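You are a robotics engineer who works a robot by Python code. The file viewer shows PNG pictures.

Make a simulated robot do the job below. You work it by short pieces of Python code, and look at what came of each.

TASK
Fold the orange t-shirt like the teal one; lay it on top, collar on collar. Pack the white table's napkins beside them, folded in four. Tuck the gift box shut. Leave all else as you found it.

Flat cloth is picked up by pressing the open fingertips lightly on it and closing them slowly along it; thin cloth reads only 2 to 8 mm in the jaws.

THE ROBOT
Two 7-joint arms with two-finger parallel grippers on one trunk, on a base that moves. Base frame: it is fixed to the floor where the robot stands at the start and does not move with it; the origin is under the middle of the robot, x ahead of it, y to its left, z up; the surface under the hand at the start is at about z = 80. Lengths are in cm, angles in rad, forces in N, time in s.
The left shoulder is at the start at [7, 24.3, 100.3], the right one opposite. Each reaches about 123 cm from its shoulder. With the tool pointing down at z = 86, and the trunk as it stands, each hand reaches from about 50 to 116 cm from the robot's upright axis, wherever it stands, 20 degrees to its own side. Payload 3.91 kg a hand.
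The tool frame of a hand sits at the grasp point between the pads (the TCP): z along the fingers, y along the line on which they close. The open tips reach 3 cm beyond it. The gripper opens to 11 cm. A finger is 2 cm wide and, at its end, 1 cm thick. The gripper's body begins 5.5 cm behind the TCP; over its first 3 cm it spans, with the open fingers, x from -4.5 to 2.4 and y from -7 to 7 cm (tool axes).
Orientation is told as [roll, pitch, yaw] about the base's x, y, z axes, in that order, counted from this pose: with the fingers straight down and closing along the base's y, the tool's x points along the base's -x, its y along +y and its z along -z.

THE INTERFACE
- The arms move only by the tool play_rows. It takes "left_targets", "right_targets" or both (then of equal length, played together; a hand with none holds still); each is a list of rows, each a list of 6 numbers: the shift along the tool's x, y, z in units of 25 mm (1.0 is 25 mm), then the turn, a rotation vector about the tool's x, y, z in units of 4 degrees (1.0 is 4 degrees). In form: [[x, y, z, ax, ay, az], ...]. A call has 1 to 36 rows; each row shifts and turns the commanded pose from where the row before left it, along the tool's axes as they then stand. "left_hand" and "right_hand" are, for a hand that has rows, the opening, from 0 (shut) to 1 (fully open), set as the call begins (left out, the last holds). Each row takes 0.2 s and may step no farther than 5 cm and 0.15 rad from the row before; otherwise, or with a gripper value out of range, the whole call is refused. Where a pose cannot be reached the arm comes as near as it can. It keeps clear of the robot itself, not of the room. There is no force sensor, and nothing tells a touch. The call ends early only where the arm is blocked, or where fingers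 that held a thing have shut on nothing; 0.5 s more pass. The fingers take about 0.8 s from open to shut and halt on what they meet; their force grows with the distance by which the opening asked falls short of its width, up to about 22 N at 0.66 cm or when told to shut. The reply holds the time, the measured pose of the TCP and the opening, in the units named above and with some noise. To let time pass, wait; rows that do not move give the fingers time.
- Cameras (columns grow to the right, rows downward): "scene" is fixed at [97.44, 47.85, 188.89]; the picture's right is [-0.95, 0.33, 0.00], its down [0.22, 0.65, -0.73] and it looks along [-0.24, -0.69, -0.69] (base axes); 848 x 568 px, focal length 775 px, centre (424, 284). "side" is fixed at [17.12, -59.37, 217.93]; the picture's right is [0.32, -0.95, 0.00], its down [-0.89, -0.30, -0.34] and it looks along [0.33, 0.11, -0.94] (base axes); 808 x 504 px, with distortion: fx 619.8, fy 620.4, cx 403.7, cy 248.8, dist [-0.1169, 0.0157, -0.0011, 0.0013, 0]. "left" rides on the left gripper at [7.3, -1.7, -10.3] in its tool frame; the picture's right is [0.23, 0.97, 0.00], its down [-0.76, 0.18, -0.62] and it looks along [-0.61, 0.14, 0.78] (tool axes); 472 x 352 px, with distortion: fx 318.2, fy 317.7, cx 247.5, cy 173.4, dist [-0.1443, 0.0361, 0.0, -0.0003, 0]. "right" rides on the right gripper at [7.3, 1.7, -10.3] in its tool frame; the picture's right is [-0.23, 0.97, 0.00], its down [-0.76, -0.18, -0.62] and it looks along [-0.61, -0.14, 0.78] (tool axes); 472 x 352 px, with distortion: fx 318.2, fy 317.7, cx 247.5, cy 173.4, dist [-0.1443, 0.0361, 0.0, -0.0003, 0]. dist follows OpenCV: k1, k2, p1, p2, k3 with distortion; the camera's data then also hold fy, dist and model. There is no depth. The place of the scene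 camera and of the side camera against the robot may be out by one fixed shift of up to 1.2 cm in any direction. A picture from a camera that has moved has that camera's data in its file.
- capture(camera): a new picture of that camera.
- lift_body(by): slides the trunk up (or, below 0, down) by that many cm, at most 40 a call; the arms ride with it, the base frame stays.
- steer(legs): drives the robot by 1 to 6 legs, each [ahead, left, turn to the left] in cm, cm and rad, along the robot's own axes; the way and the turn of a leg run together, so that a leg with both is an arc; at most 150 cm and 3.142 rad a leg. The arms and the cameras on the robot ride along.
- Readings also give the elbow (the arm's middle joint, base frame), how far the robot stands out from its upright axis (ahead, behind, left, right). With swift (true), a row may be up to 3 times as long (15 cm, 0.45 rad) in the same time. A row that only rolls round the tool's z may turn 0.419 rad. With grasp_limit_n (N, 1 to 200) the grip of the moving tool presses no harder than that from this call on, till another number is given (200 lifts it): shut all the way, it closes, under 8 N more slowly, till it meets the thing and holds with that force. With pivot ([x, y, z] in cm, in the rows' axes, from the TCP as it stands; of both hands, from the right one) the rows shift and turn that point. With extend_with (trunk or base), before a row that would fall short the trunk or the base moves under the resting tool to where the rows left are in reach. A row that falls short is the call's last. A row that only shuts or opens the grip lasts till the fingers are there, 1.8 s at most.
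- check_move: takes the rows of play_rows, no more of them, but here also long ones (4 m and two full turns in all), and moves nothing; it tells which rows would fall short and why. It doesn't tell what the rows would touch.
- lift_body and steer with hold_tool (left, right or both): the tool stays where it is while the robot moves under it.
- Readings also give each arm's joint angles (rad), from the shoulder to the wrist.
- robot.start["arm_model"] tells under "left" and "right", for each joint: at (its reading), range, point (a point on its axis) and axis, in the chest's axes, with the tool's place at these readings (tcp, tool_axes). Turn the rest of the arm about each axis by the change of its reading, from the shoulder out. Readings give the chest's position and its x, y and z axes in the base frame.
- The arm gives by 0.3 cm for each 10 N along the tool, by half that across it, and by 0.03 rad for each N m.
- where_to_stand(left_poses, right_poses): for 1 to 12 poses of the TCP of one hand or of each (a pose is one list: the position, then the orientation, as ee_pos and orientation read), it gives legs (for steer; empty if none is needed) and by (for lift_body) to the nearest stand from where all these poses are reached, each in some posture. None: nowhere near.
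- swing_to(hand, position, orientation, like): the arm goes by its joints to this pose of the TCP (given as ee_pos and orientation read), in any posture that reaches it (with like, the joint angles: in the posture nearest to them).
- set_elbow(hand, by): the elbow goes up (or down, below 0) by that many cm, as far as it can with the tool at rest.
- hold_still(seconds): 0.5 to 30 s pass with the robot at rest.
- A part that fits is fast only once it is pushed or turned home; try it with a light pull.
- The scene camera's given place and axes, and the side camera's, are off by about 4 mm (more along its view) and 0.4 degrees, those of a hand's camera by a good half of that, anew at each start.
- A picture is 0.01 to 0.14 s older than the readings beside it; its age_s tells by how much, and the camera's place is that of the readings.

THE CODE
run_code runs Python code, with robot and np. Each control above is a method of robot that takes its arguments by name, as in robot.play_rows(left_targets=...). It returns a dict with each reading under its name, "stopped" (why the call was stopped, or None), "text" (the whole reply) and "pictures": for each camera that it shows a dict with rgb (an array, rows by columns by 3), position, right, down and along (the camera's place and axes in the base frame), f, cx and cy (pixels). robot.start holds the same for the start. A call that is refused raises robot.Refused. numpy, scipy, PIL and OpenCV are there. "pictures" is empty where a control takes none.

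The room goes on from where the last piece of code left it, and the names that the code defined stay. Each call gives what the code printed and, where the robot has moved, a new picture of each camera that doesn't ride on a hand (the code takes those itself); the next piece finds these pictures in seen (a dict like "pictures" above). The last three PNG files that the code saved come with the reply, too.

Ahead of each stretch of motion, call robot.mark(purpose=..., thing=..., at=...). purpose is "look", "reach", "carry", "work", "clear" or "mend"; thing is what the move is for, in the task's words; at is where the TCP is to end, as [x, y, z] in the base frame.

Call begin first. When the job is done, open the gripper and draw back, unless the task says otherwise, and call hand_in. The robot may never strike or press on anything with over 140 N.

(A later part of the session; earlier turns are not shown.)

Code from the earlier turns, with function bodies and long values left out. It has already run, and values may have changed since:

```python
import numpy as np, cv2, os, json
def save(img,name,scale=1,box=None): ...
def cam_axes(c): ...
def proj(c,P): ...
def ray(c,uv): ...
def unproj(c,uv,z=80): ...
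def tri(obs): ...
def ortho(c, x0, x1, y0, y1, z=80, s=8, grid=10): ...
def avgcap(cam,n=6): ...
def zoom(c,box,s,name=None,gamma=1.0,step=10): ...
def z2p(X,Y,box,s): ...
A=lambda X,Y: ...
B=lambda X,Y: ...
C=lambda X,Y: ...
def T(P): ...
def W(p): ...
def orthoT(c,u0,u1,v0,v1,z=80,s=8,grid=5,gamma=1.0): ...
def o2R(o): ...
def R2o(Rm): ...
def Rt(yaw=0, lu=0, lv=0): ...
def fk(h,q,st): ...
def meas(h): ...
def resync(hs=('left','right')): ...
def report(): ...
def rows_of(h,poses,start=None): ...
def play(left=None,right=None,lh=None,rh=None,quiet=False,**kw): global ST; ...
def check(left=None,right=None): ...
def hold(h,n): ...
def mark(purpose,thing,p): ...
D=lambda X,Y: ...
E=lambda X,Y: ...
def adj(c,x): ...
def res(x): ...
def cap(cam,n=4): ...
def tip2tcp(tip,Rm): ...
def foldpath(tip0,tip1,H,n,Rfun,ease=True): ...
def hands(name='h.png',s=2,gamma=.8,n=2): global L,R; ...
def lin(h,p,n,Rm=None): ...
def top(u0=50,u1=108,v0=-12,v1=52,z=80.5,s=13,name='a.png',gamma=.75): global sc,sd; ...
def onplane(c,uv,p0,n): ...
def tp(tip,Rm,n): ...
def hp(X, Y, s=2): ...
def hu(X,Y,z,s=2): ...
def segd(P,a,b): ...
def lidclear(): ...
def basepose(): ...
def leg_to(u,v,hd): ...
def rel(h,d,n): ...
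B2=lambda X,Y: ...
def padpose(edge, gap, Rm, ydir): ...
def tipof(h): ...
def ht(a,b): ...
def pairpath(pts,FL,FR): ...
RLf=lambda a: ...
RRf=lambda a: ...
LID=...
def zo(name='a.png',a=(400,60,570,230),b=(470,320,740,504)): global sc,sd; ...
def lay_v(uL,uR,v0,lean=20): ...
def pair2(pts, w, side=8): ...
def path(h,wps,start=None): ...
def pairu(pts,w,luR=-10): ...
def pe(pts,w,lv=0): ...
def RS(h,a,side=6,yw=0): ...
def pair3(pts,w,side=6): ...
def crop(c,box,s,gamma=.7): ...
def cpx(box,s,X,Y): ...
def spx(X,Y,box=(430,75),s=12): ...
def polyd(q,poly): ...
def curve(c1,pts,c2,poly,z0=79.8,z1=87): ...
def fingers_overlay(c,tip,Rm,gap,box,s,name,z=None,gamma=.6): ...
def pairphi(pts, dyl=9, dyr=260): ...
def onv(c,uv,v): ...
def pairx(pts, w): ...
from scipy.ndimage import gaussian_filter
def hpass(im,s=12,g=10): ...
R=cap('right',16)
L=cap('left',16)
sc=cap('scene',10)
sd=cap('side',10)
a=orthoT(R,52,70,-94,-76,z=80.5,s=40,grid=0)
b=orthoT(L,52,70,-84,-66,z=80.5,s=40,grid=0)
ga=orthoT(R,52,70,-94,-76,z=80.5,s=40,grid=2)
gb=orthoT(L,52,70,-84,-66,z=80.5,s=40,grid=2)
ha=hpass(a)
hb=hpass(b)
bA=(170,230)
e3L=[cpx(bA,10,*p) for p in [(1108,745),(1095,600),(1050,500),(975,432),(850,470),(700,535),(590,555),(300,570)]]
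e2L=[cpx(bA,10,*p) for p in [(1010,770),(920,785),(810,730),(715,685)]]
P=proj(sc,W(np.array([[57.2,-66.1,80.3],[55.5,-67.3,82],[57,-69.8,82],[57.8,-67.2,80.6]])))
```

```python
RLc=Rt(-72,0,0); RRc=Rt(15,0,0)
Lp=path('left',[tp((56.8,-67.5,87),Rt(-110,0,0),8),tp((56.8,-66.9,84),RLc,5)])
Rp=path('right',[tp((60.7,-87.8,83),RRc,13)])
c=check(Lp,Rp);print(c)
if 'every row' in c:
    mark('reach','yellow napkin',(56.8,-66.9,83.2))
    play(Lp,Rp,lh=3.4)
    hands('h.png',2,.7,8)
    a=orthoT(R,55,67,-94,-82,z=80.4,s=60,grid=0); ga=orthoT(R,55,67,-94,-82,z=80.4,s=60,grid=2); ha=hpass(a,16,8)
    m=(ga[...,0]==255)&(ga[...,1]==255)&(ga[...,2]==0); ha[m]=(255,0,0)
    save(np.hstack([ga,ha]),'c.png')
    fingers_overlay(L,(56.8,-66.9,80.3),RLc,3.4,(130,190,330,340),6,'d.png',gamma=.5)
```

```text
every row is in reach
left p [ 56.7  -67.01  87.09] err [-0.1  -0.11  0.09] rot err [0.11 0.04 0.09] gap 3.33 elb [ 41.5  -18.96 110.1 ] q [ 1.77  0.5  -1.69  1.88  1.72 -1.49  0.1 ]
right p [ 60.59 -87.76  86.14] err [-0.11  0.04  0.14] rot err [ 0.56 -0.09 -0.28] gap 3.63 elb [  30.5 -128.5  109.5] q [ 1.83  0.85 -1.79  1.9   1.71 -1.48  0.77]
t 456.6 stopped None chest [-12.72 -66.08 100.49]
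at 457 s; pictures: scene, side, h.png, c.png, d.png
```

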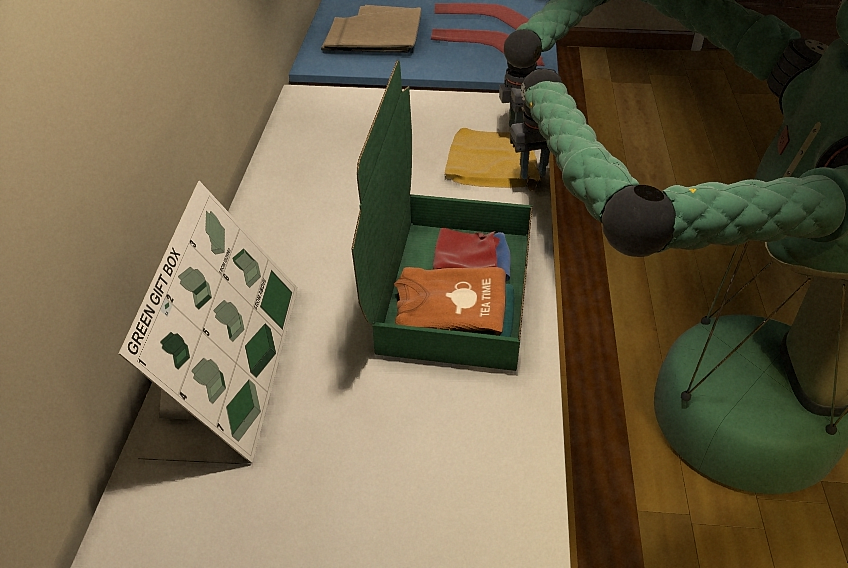

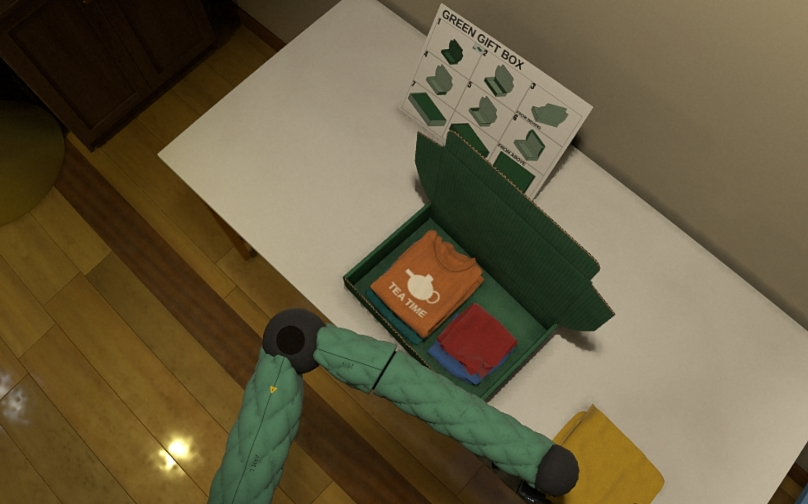

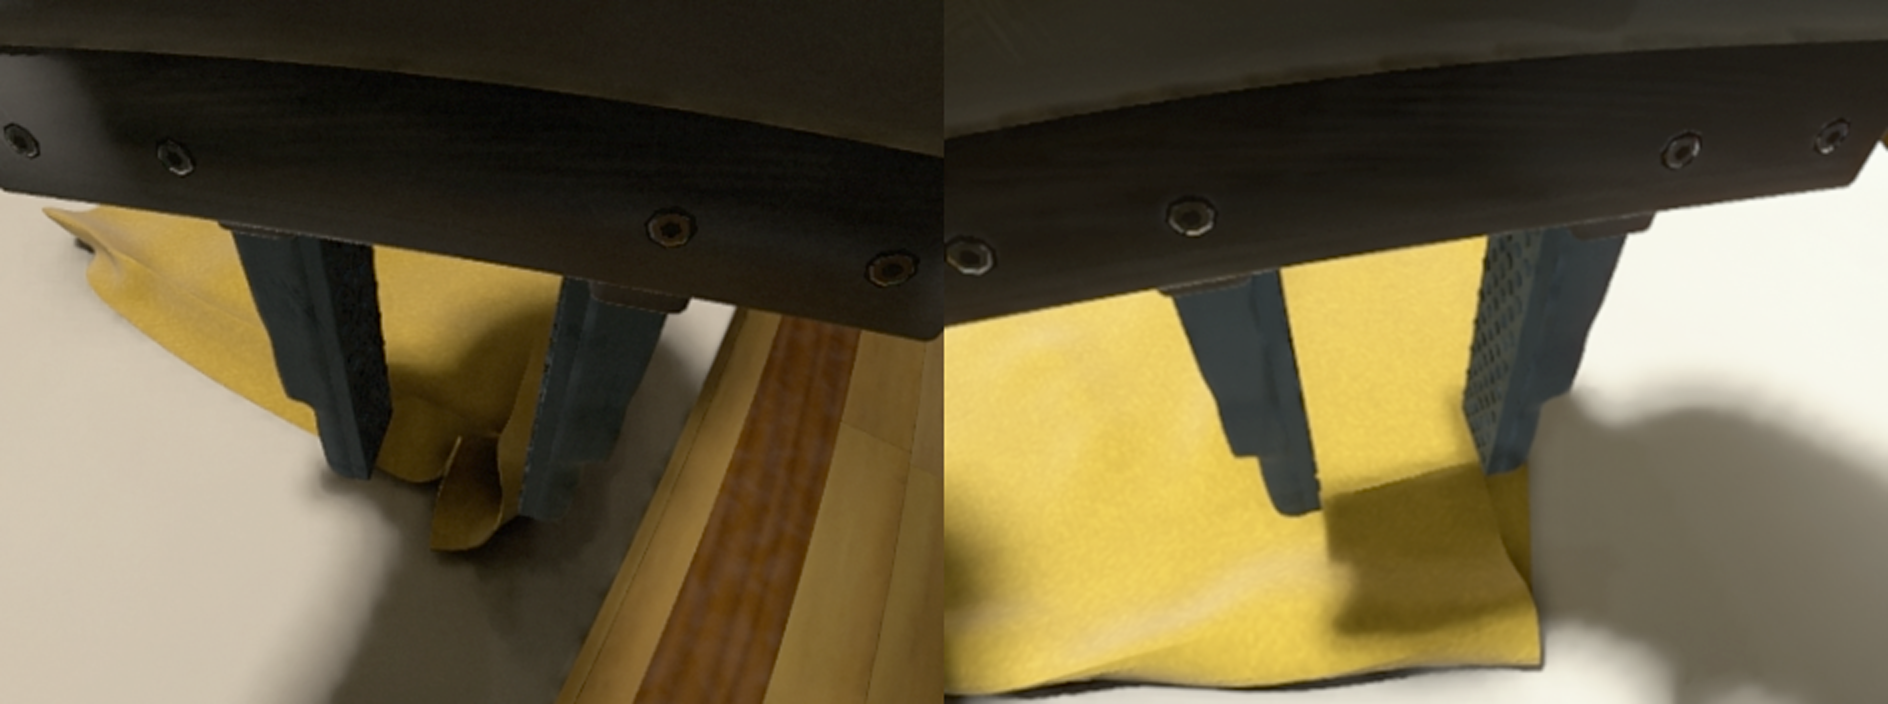

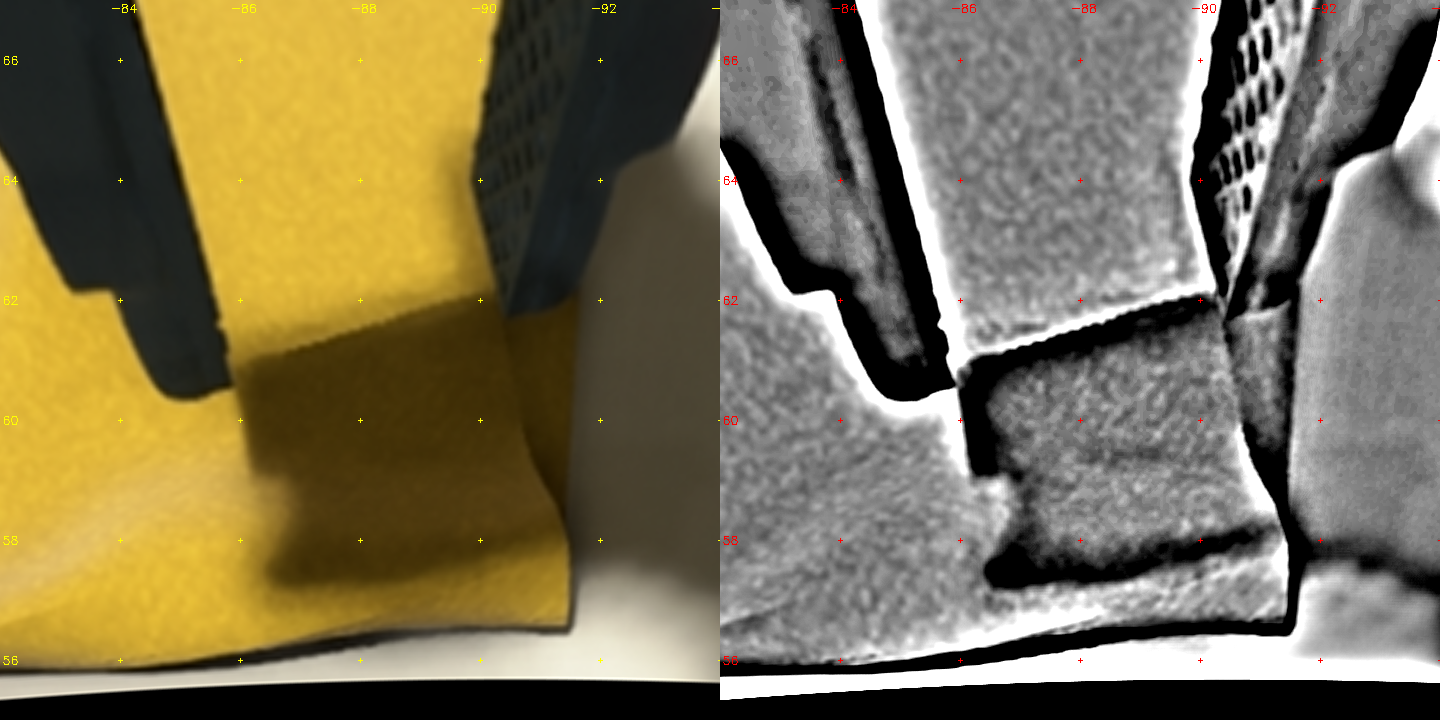

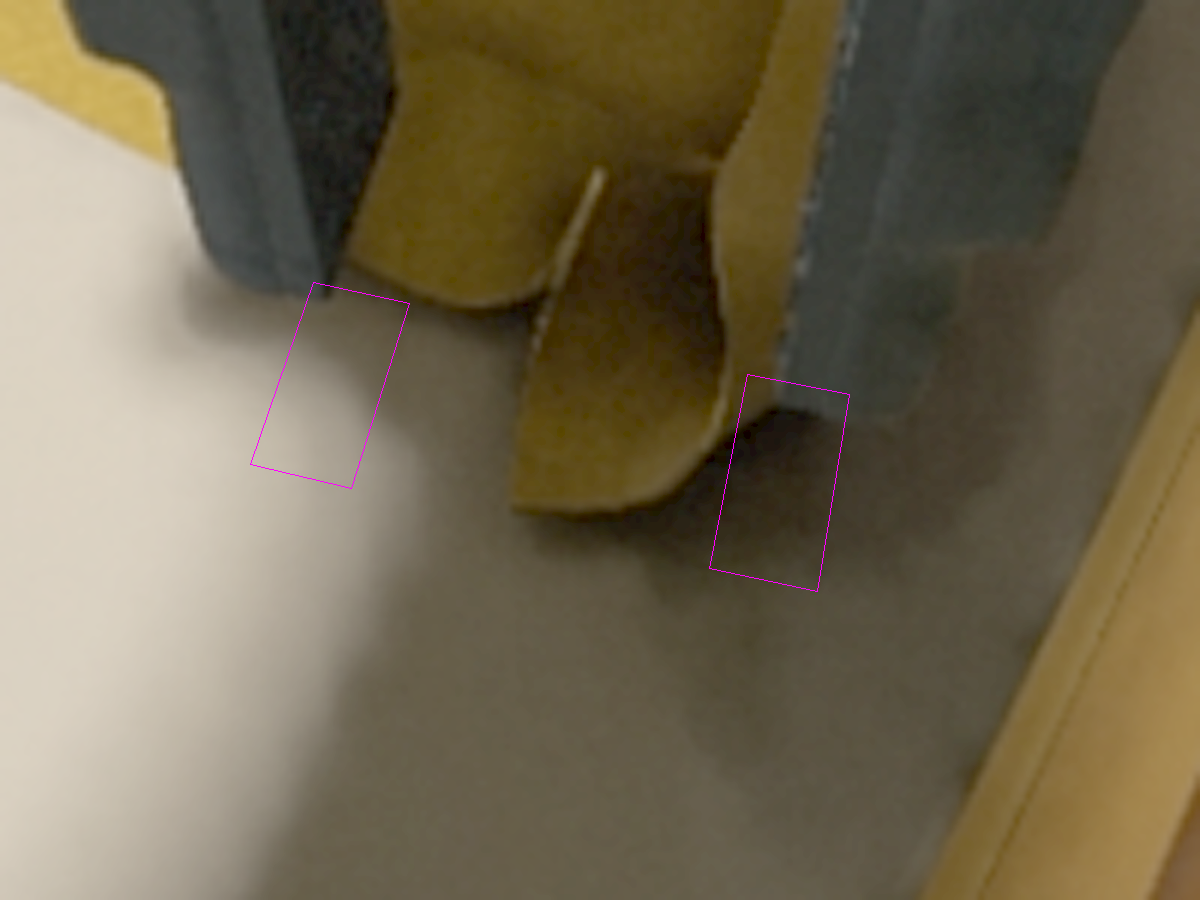

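```python
Lp=path('left',[tp((56.85,-66.85,80.1),RLc,4)])
Rp=path('right',[tp((60.4,-87.85,81.3),RRc,2),tp((60.4,-87.85,79.9),RRc,2)])
play(Lp,Rp,quiet=True)
play(hold('left',12),hold('right',12),lh=0,rh=0,grasp_limit_n=7)
hands('h.png',2,.7,3)
```

```text
left p [ 56.8  -66.92  83.25] err [-0.05 -0.07  0.15] rot err [ 0.07  0.14 -0.2 ] gap 0.2 elb [ 41.91 -18.89 107.9 ] q [ 1.73  0.5  -1.72  1.88  1.68 -1.46  0.1 ]
right p [ 60.33 -87.77  83.19] err [-0.07  0.08  0.29] rot err [ 0.31 -0.04  0.  ] gap 0.23 elb [  30.82 -128.47  108.5 ] q [ 1.8   0.85 -1.82  1.91  1.68 -1.44  0.77]
t 463.4 stopped None chest [-12.77 -66.08 100.53]
at 463 s; pictures: scene, side, h.png
```

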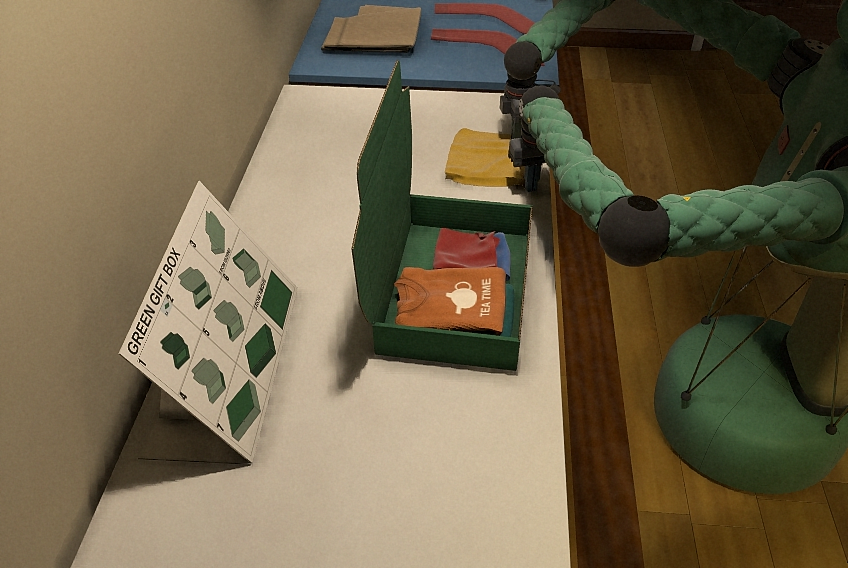

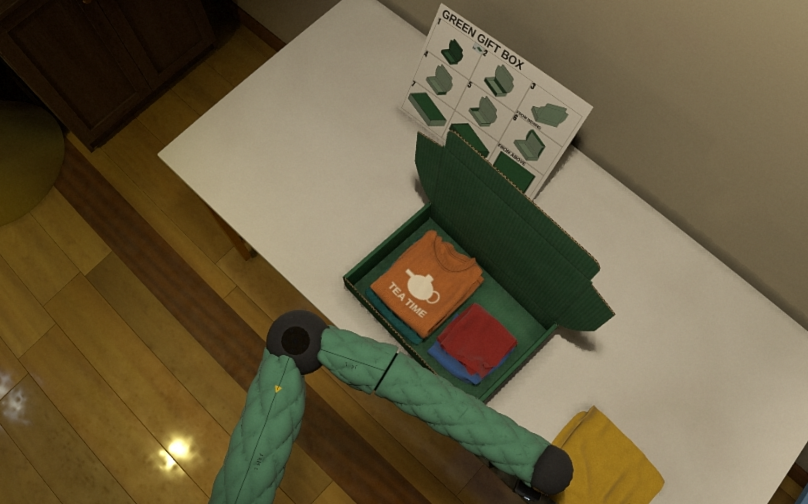

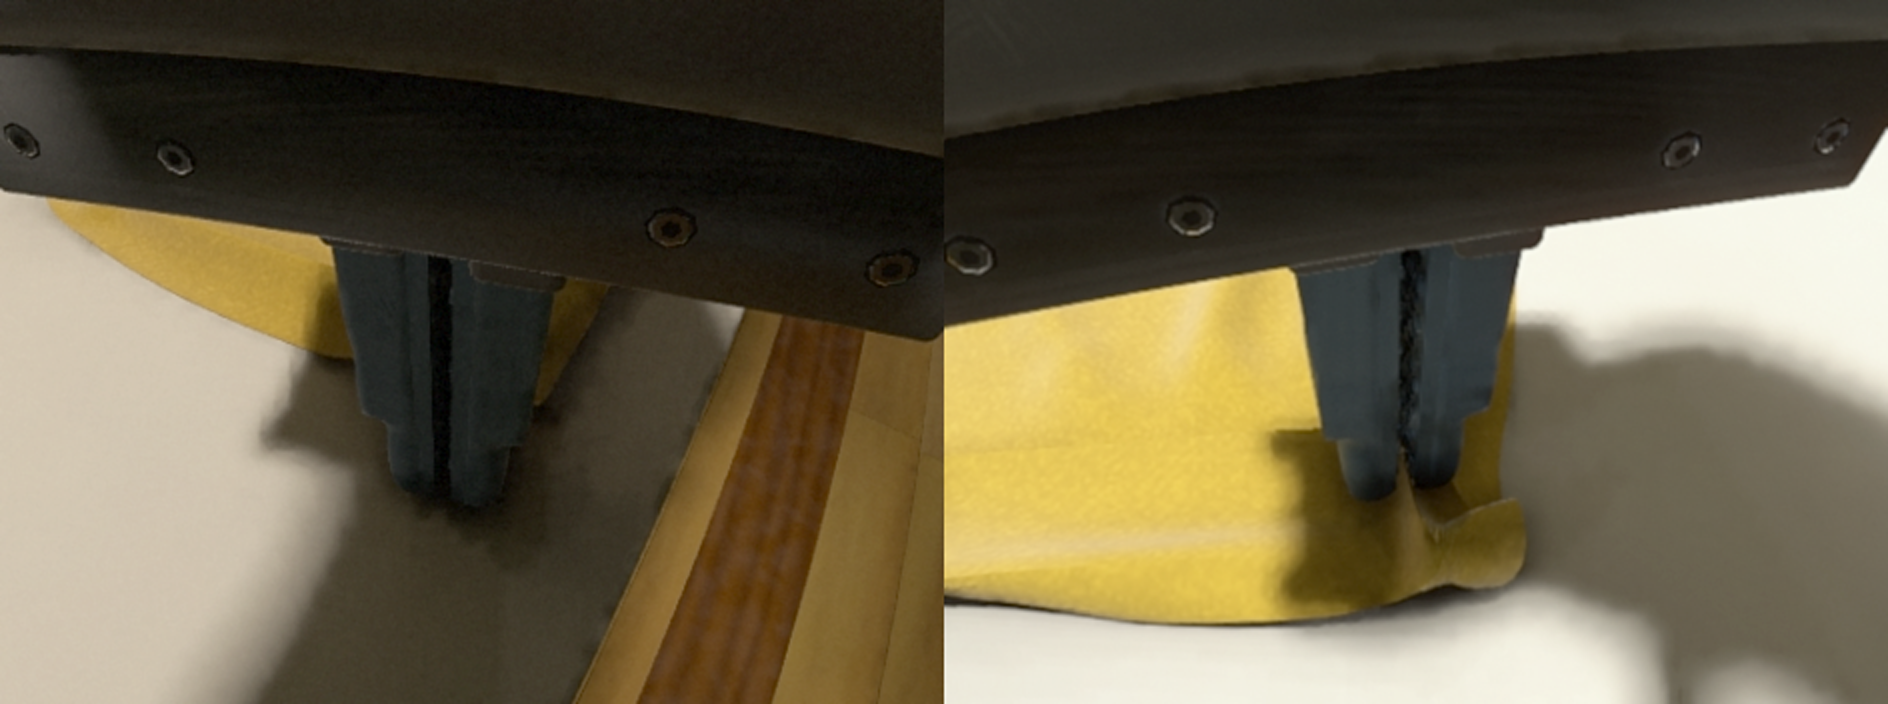

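```python
La,Ra=pairphi([((58.5,-77.4,86),-81,10.62,-73,14,0,4),((62,-78,97),-95,10.6,-87,-2,0,5),((63,-80,106),-130,10.6,-122,-38,0,6),((63.1,-85,109),-180,10.6,-172,-88,0,8)])
Lp=path('left',La);Rp=path('right',Ra)
c=check(Lp,Rp);print(c)
if 'every row' in c:
    mark('work','yellow napkin',(73.7,-85,112))
    play(Lp,Rp,grasp_limit_n=20)
    hands('h.png',2,.8,2); lidclear()
    sc=cap('scene',3); zoom(sc,(430,0,590,150),6,'c.png',.7)
```

```text
every row is in reach
left p [ 73.58 -85.08 112.17] err [-0.12 -0.08  0.17] rot err [ 0.13 -0.1  -0.02] gap 0.17 elb [ 44.21 -45.45 118.4 ] q [ 1.9  -0.   -1.47  0.98  1.78 -1.83 -1.98]
right p [ 52.38 -85.05 112.19] err [-0.12 -0.05  0.19] rot err [ 0.41 -0.22 -0.07] gap 0.2 elb [  24.49 -126.8   125.5 ] q [ 2.27  0.81 -1.82  1.92  2.09 -1.66  2.61]
t 468.6 stopped None chest [-12.72 -66.26 100.45]
left wrist [ 73.54 -85.12 131.17] forearm axis to lid 29.7
right wrist [ 52.31 -85.18 131.19] forearm axis to lid 47.0
at 470 s; pictures: scene, side, h.png, c.png
```

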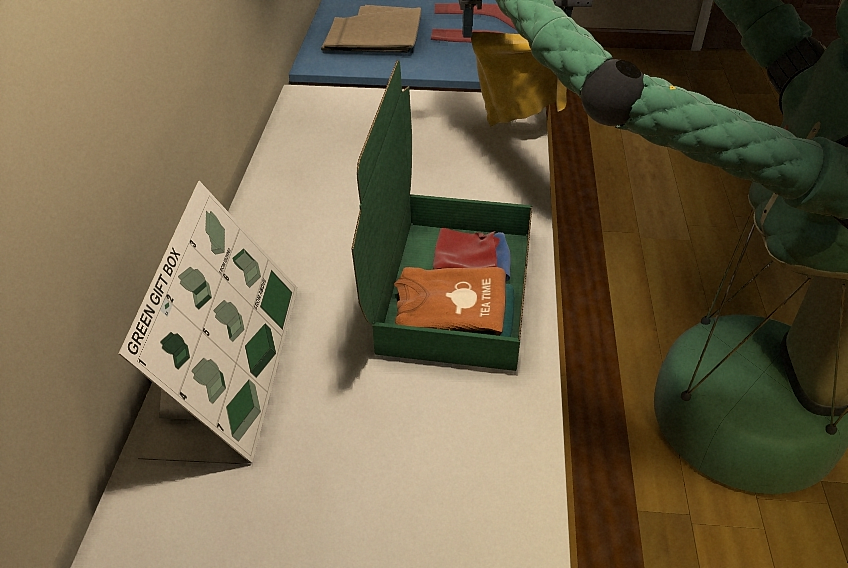

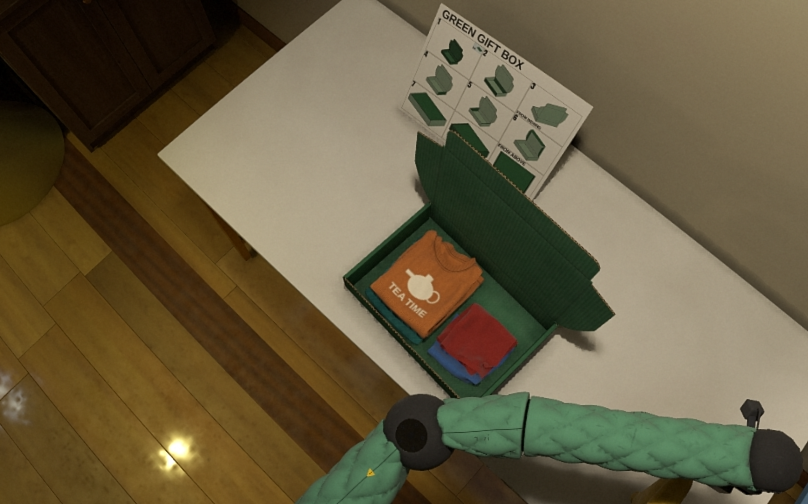

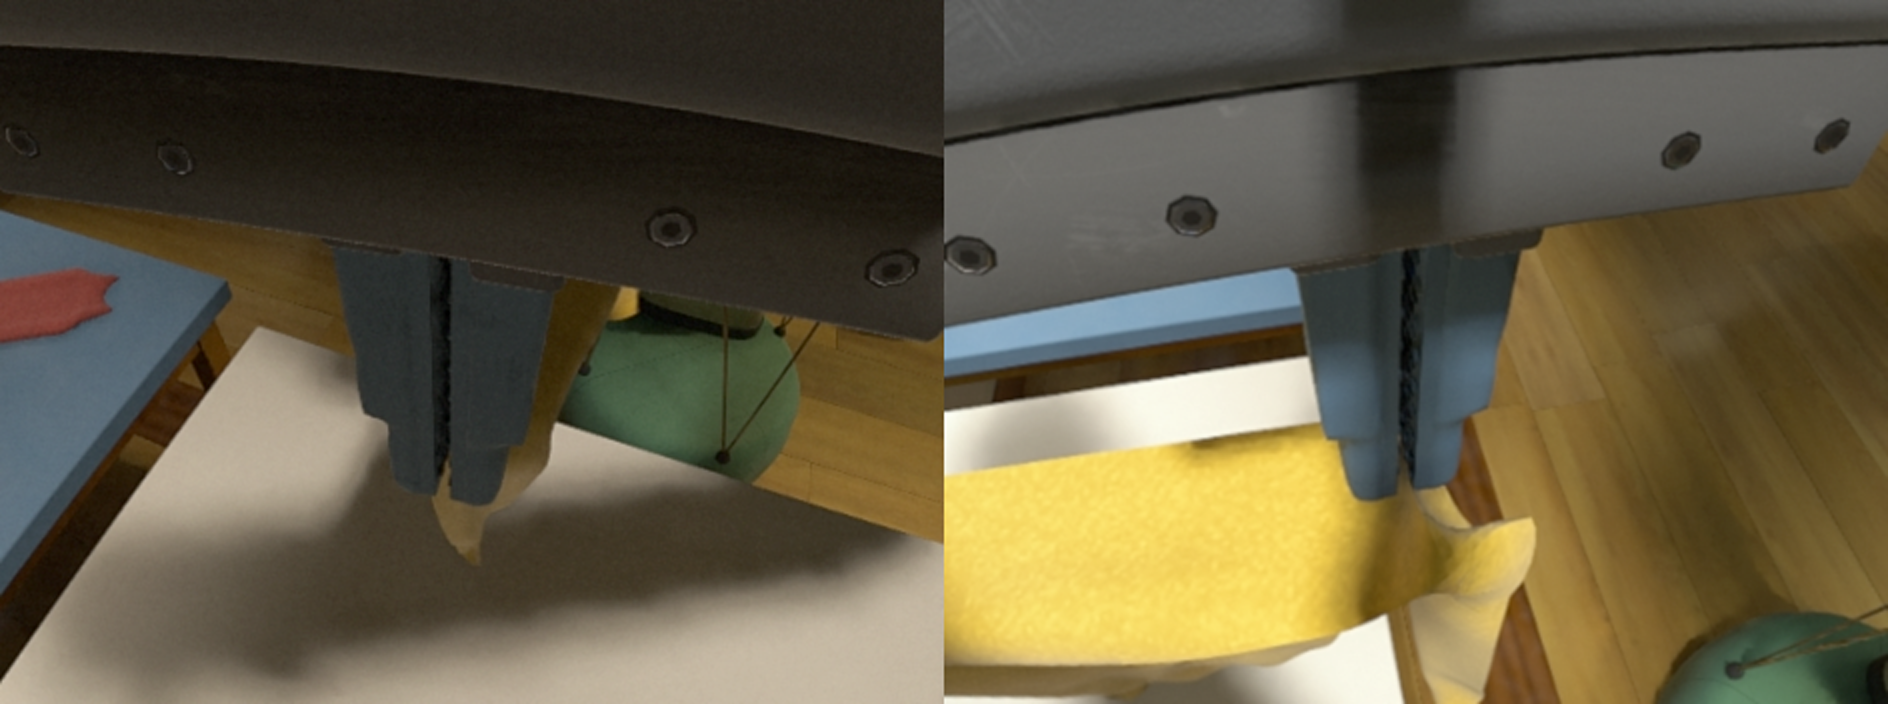

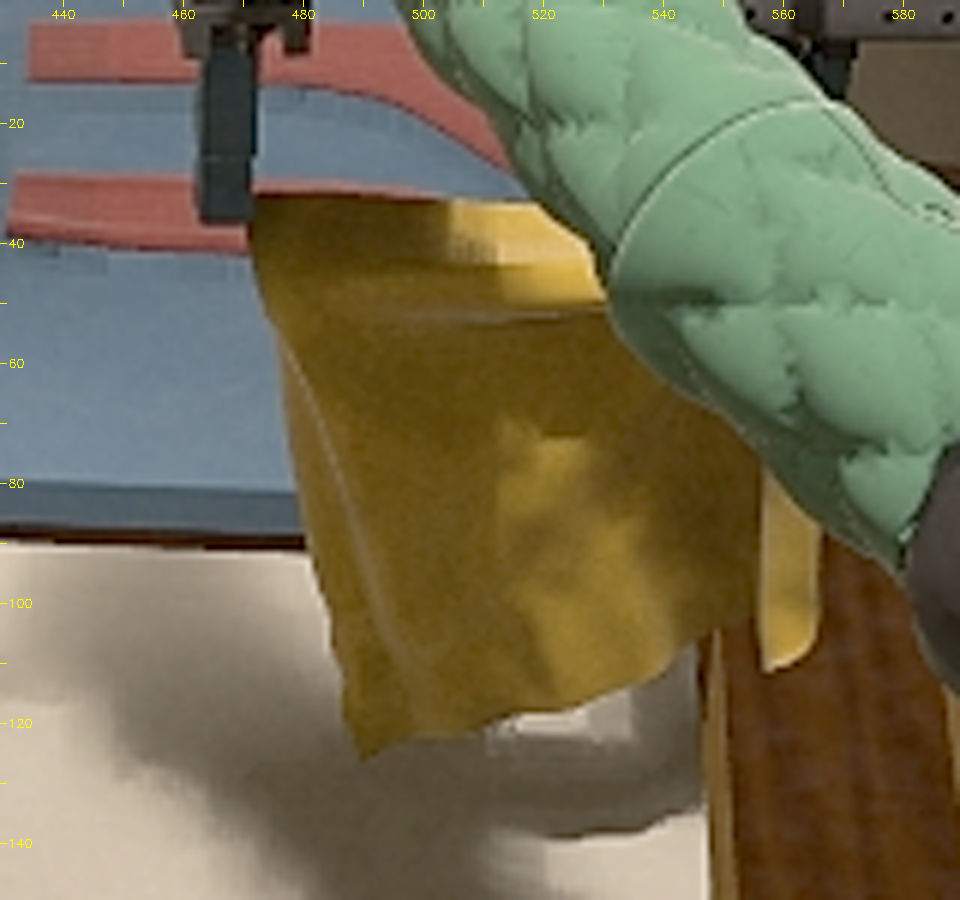

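```python
def pairy(pts,w=10.6,dz=0):
    La=[];Ra=[]
    for c,ll,lr,n in pts:
        hv=np.array([w,0,-dz/2])
        La.append(tp(np.array(c)+hv,Rt(-172,0,ll),n)); Ra.append(tp(np.array(c)-hv,Rt(-88,0,lr),n))
    return path('left',La),path('right',Ra)
Lp,Rp=pairy([((64,-90,107.5),25,50,8)])
c=check(Lp,Rp);print(c)
if 'every row' in c:
    mark('work','yellow napkin',(74.6,-89,110))
    play(Lp,Rp)
    hands('h.png',2,.8,2); lidclear()
    sc=cap('scene',3); zoom(sc,(430,0,590,150),6,'c.png',.7)
```

```text
every row is in reach
left p [ 74.46 -88.83 110.34] err [-0.14 -0.1   0.12] rot err [-0.   -0.16 -0.25] gap 0.17 elb [ 46.16 -41.73 112.1 ] q [ 1.77  0.07 -1.31  1.08  1.83 -1.51 -1.94]
right p [ 53.28 -87.59 109.54] err [-0.12  0.11  0.11] rot err [0.22 0.1  0.2 ] gap 0.2 elb [  25.07 -111.87  138.7 ] q [ 2.5   0.46 -2.28  1.94  1.86 -1.94  2.56]
t 472.8 stopped None chest [-12.69 -66.12 100.51]
left wrist [ 74.45 -80.8  127.56] forearm axis to lid 24.9
right wrist [ 53.25 -73.08 121.81] forearm axis to lid 36.6
at 473 s; pictures: scene, side, h.png, c.png
```

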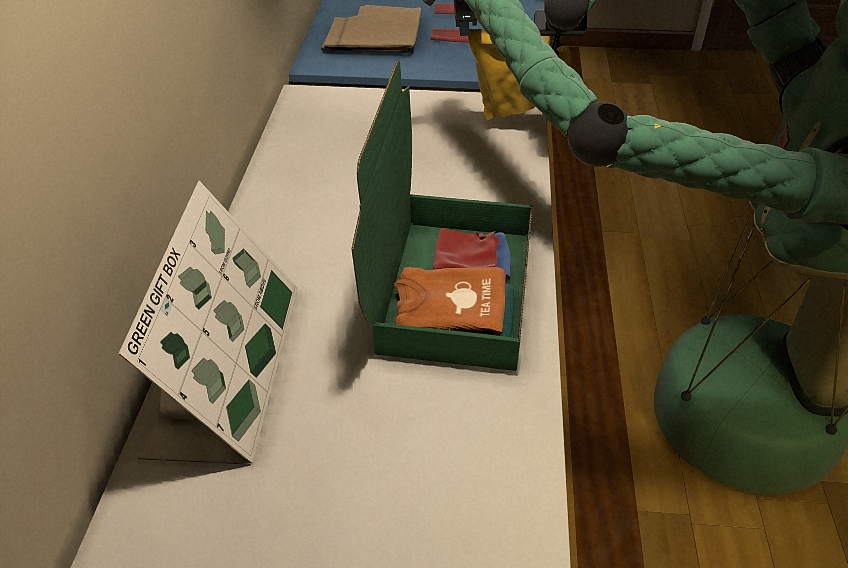

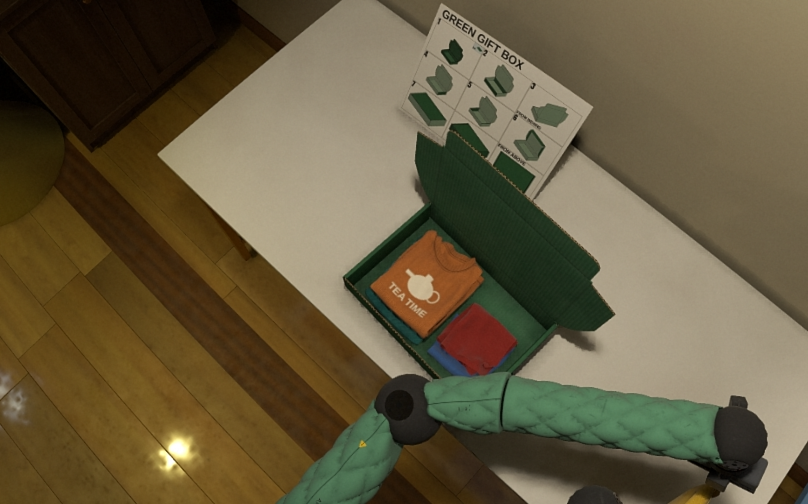

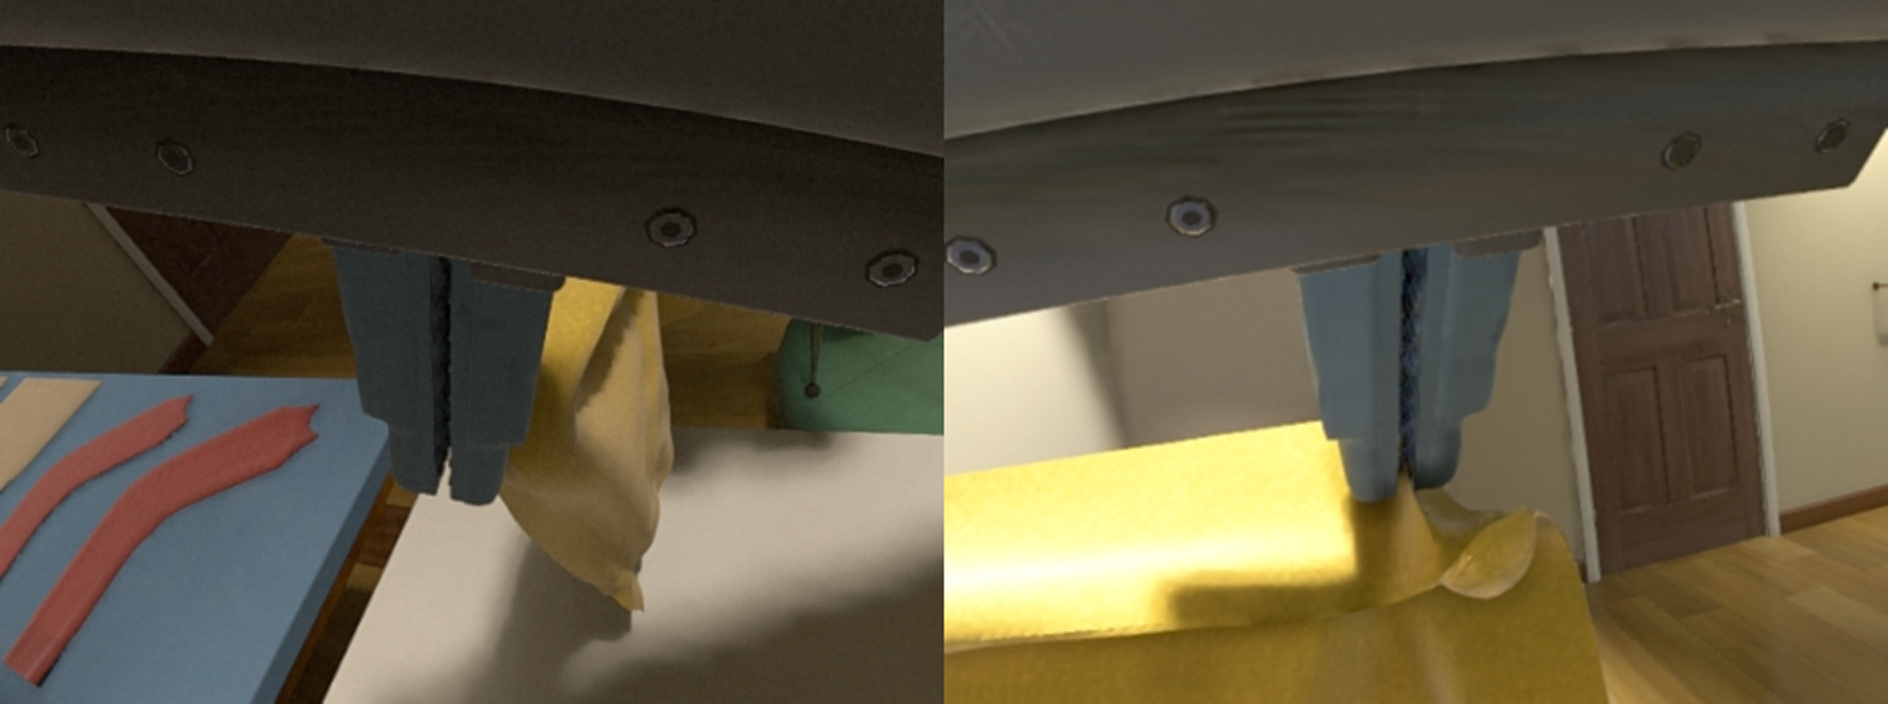

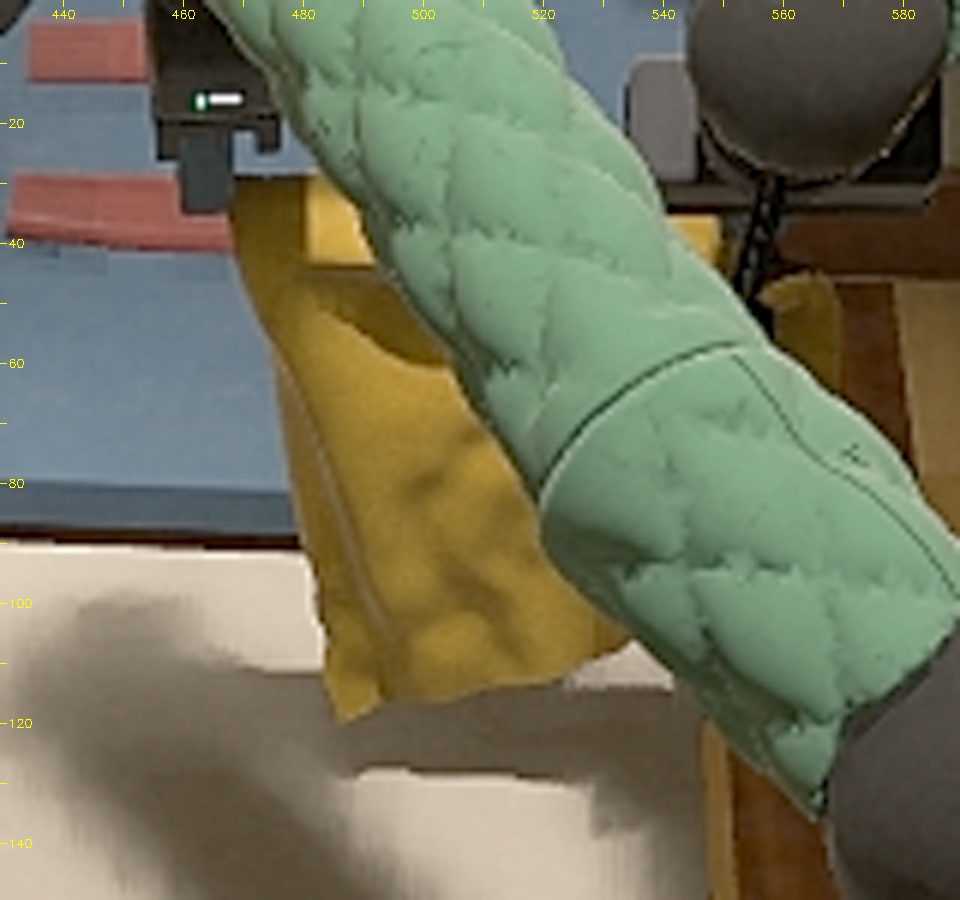

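```python
for p in [(340,720),(560,680),(635,645),(235,180)]:
    print(p,onv(sc,spx(*p,box=(430,0),s=6),-89.5))
Lp,Rp=pairy([((68,-72,108),12,50,6),((68.5,-63.5,106.5),8,50,3),((68.5,-66,102),8,50,3),((68.5,-75,93),8,45,4),((68.5,-85,85),8,22,5),((68.5,-94,81.0),8,0,5)])
c=check(Lp,Rp);print(c)
for p,Rm in Lp[::2]:
    cam=p+Rm@np.array([7.3,-1.7,-10.3]); print(np.round(p),np.round(cam),round(segd(LID,cam,cam+.01),1),round(segd(LID,p-19*Rm[:,2],p),1))
```

```text
(340, 720) [ 68.2  -89.5   84.92]
(560, 680) [ 59.15 -89.5   87.28]
(635, 645) [ 56.21 -89.5   89.07]
(235, 180) [ 73.53 -89.5  108.63]
every row is in reach
[ 75. -87. 110.] [ 82. -80. 119.] 23.6 27.9
[ 77. -81. 111.] [ 84. -75. 120.] 19.1 23.1
[ 78. -74. 111.] [ 85. -69. 120.] 14.5 17.2
[ 79. -68. 111.] [ 86. -63. 120.] 10.8 11.5
[ 79. -63. 109.] [ 86. -59. 119.] 8.3 7.5
[ 79. -64. 107.] [ 86. -60. 117.] 6.2 8.1
[ 79. -67. 103.] [ 86. -63. 113.] 5.6 9.9
[ 79. -72.  98.] [ 86. -68. 108.] 10.5 13.6
[ 79. -77.  94.] [ 86. -73. 104.] 14.6 17.1
[ 79. -81.  91.] [ 86. -77. 100.] 18.6 20.9
[ 79. -85.  88.] [ 86. -80.  98.] 22.5 24.5
[ 79. -89.  86.] [ 86. -84.  96.] 26.7 28.4
[ 79. -92.  85.] [ 86. -88.  94.] 30.5 32.0
at 473 s; pictures: scene, side
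```

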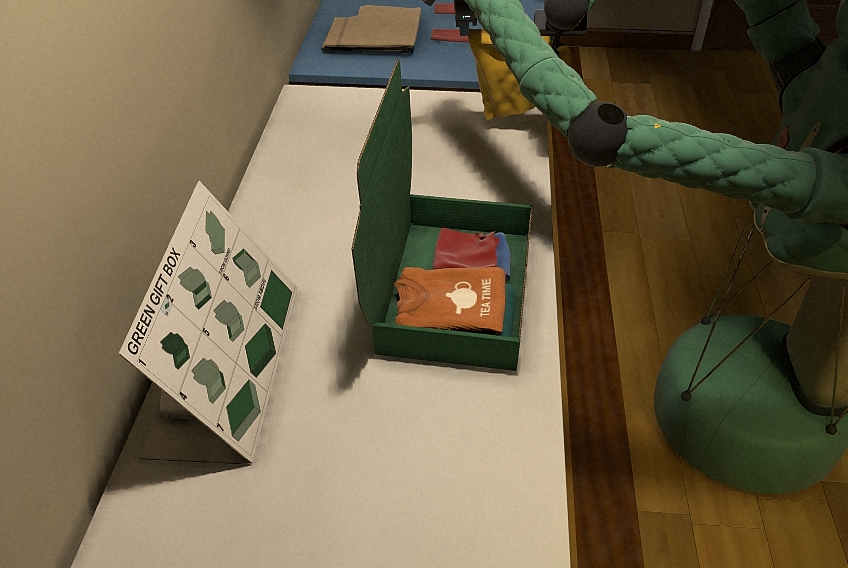

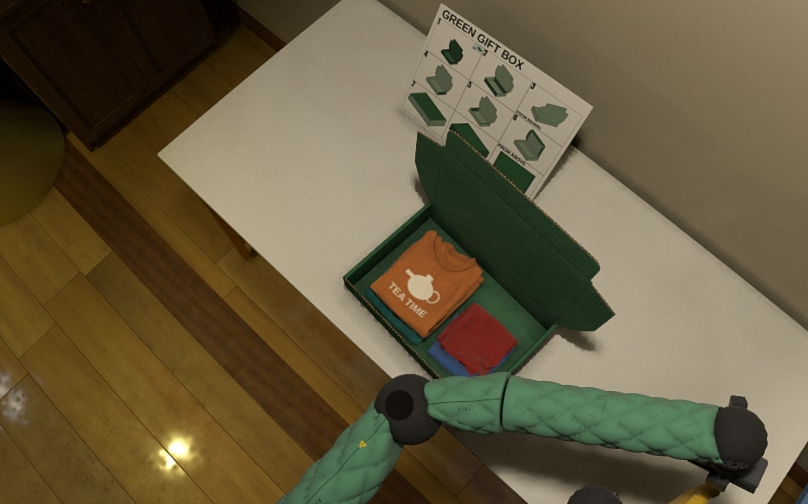

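```python
Lp,Rp=pairy([((68,-74,106.5),12,50,5),((68.5,-66,104),6,50,3),((68.5,-68,100),6,50,3),((68.5,-76,92),8,45,4),((68.5,-85.5,84.8),8,22,5),((68.5,-95,81.0),8,0,6)])
c=check(Lp,Rp);print(c)
if 'every row' in c:
    mark('work','yellow napkin',(79.1,-94.5,84))
    play(Lp,Rp)
    hands('h.png',2,.8,2); lidclear()
    top(48,86,-100,-62,80.3,20,'c.png')
```

```text
every row is in reach
left p [ 78.97 -94.83  84.11] err [-0.13 -0.25  0.14] rot err [-0.14 -0.16  0.06] gap 0.17 elb [ 44.92 -54.43 110.5 ] q [ 1.79 -0.18 -1.98  0.82  2.12 -1.28 -2.1 ]
right p [ 57.83 -94.98  84.1 ] err [-0.07  0.02  0.1 ] rot err [ 0.24 -0.16 -0.01] gap 0.2 elb [  24.87 -131.34  116.  ] q [ 2.08  0.92 -2.15  1.97  1.78 -1.31  2.47]
t 480.5 stopped None chest [-12.68 -66.39 100.41]
left wrist [ 78.91 -92.14 102.92] forearm axis to lid 27.0
right wrist [ 57.78 -95.06 103.1 ] forearm axis to lid 45.6
at 481 s; pictures: scene, side, h.png, c.png
```

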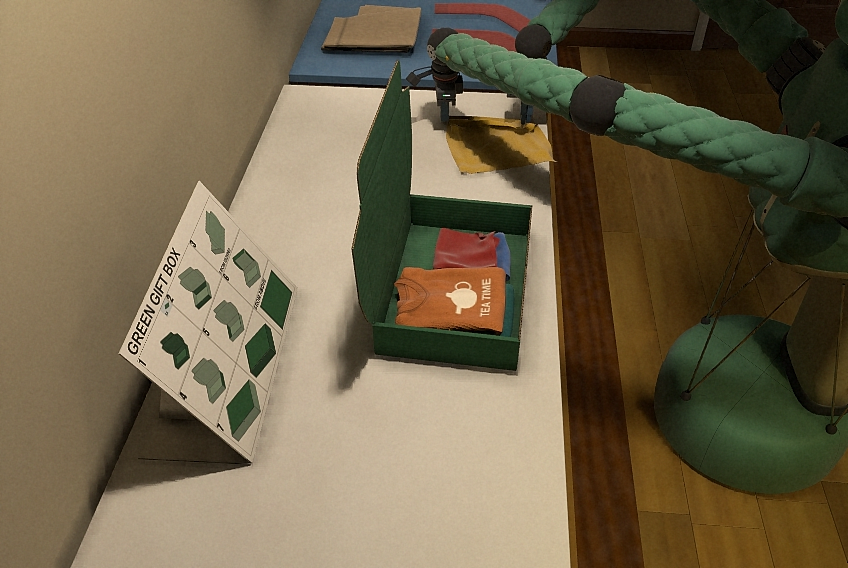

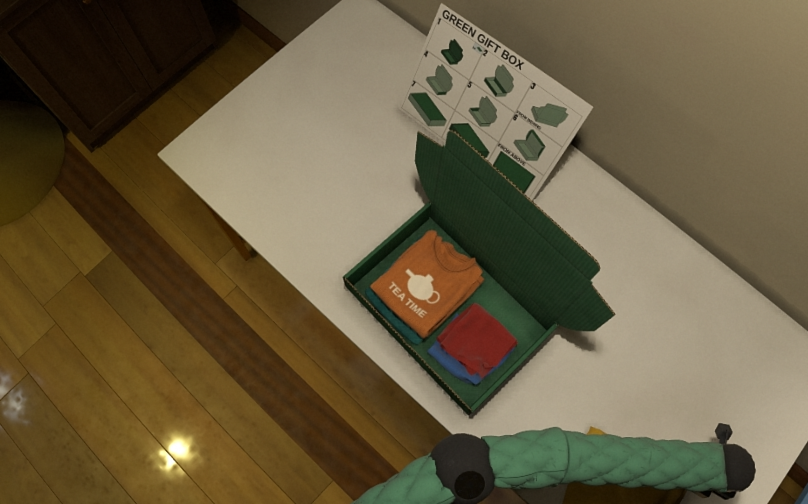

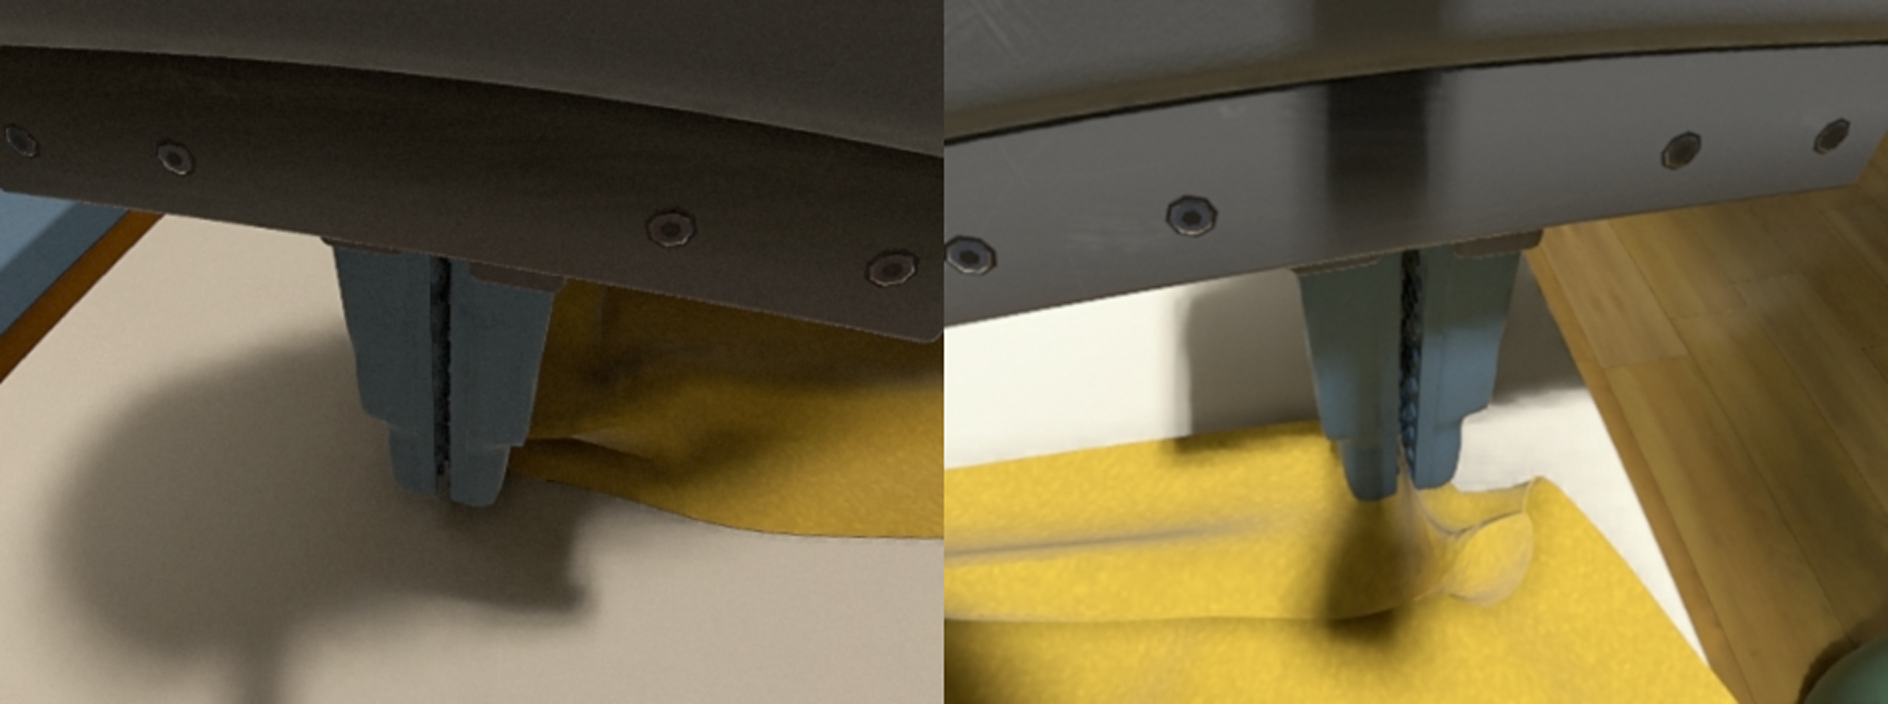

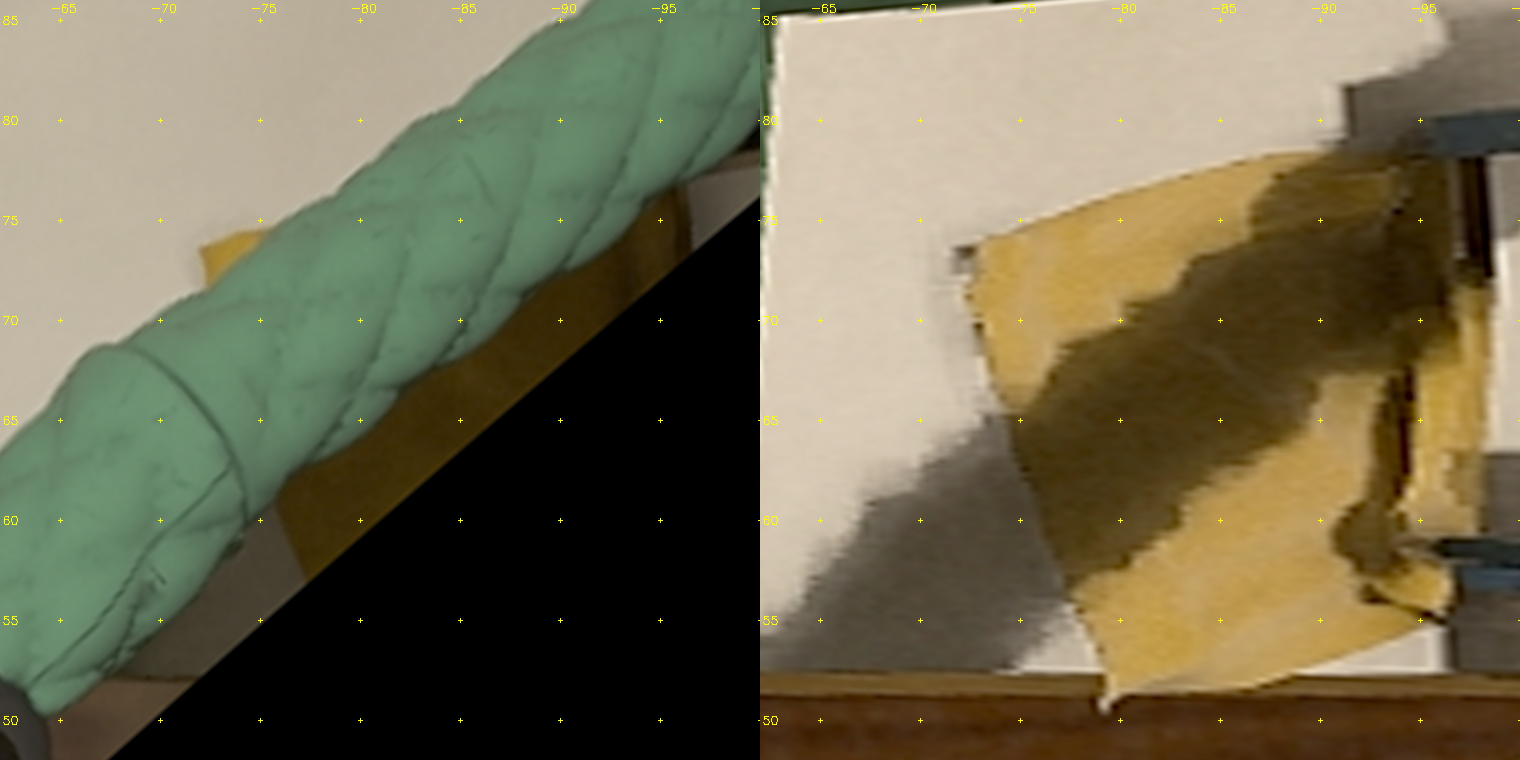

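```python
mark('reach','yellow napkin',(55.5,-79.5,82.7))
RP=Rt(-90,0,22)
Lp=path('left',[tp((79.2,-94.9,85),Rt(-170,0,8),3),tp((71,-84,88),Rt(-132,0,16),5),tp((57,-80.5,85),Rt(-96,0,22),5),tp((55.6,-80.7,82),RP,2),tp((55.6,-80.7,80.25),RP,3)])
c=check(Lp,None);print(c)
if 'every row' in c:
    play(left=hold('left',2),lh=1.5,quiet=True)
    play(left=Lp)
    hands('h.png',2,.8,2)
```

```text
every row is in reach
left p [ 55.49 -79.68  83.23] err [-0.11 -0.1   0.2 ] rot err [-0.12 -0.21 -0.1 ] gap 1.45 elb [ 39.45 -31.81 127.  ] q [ 2.13  0.24 -2.22  1.85  2.2  -0.63 -0.39]
right p [ 57.83 -94.97  84.11] err [-0.07  0.03  0.11] rot err [ 0.24 -0.16 -0.01] gap 0.2 elb [  24.91 -131.43  115.9 ] q [ 2.08  0.92 -2.15  1.97  1.78 -1.3   2.47]
t 485.2 stopped None chest [-12.8  -66.21 100.41]
at 485 s; pictures: scene, side, h.png
```

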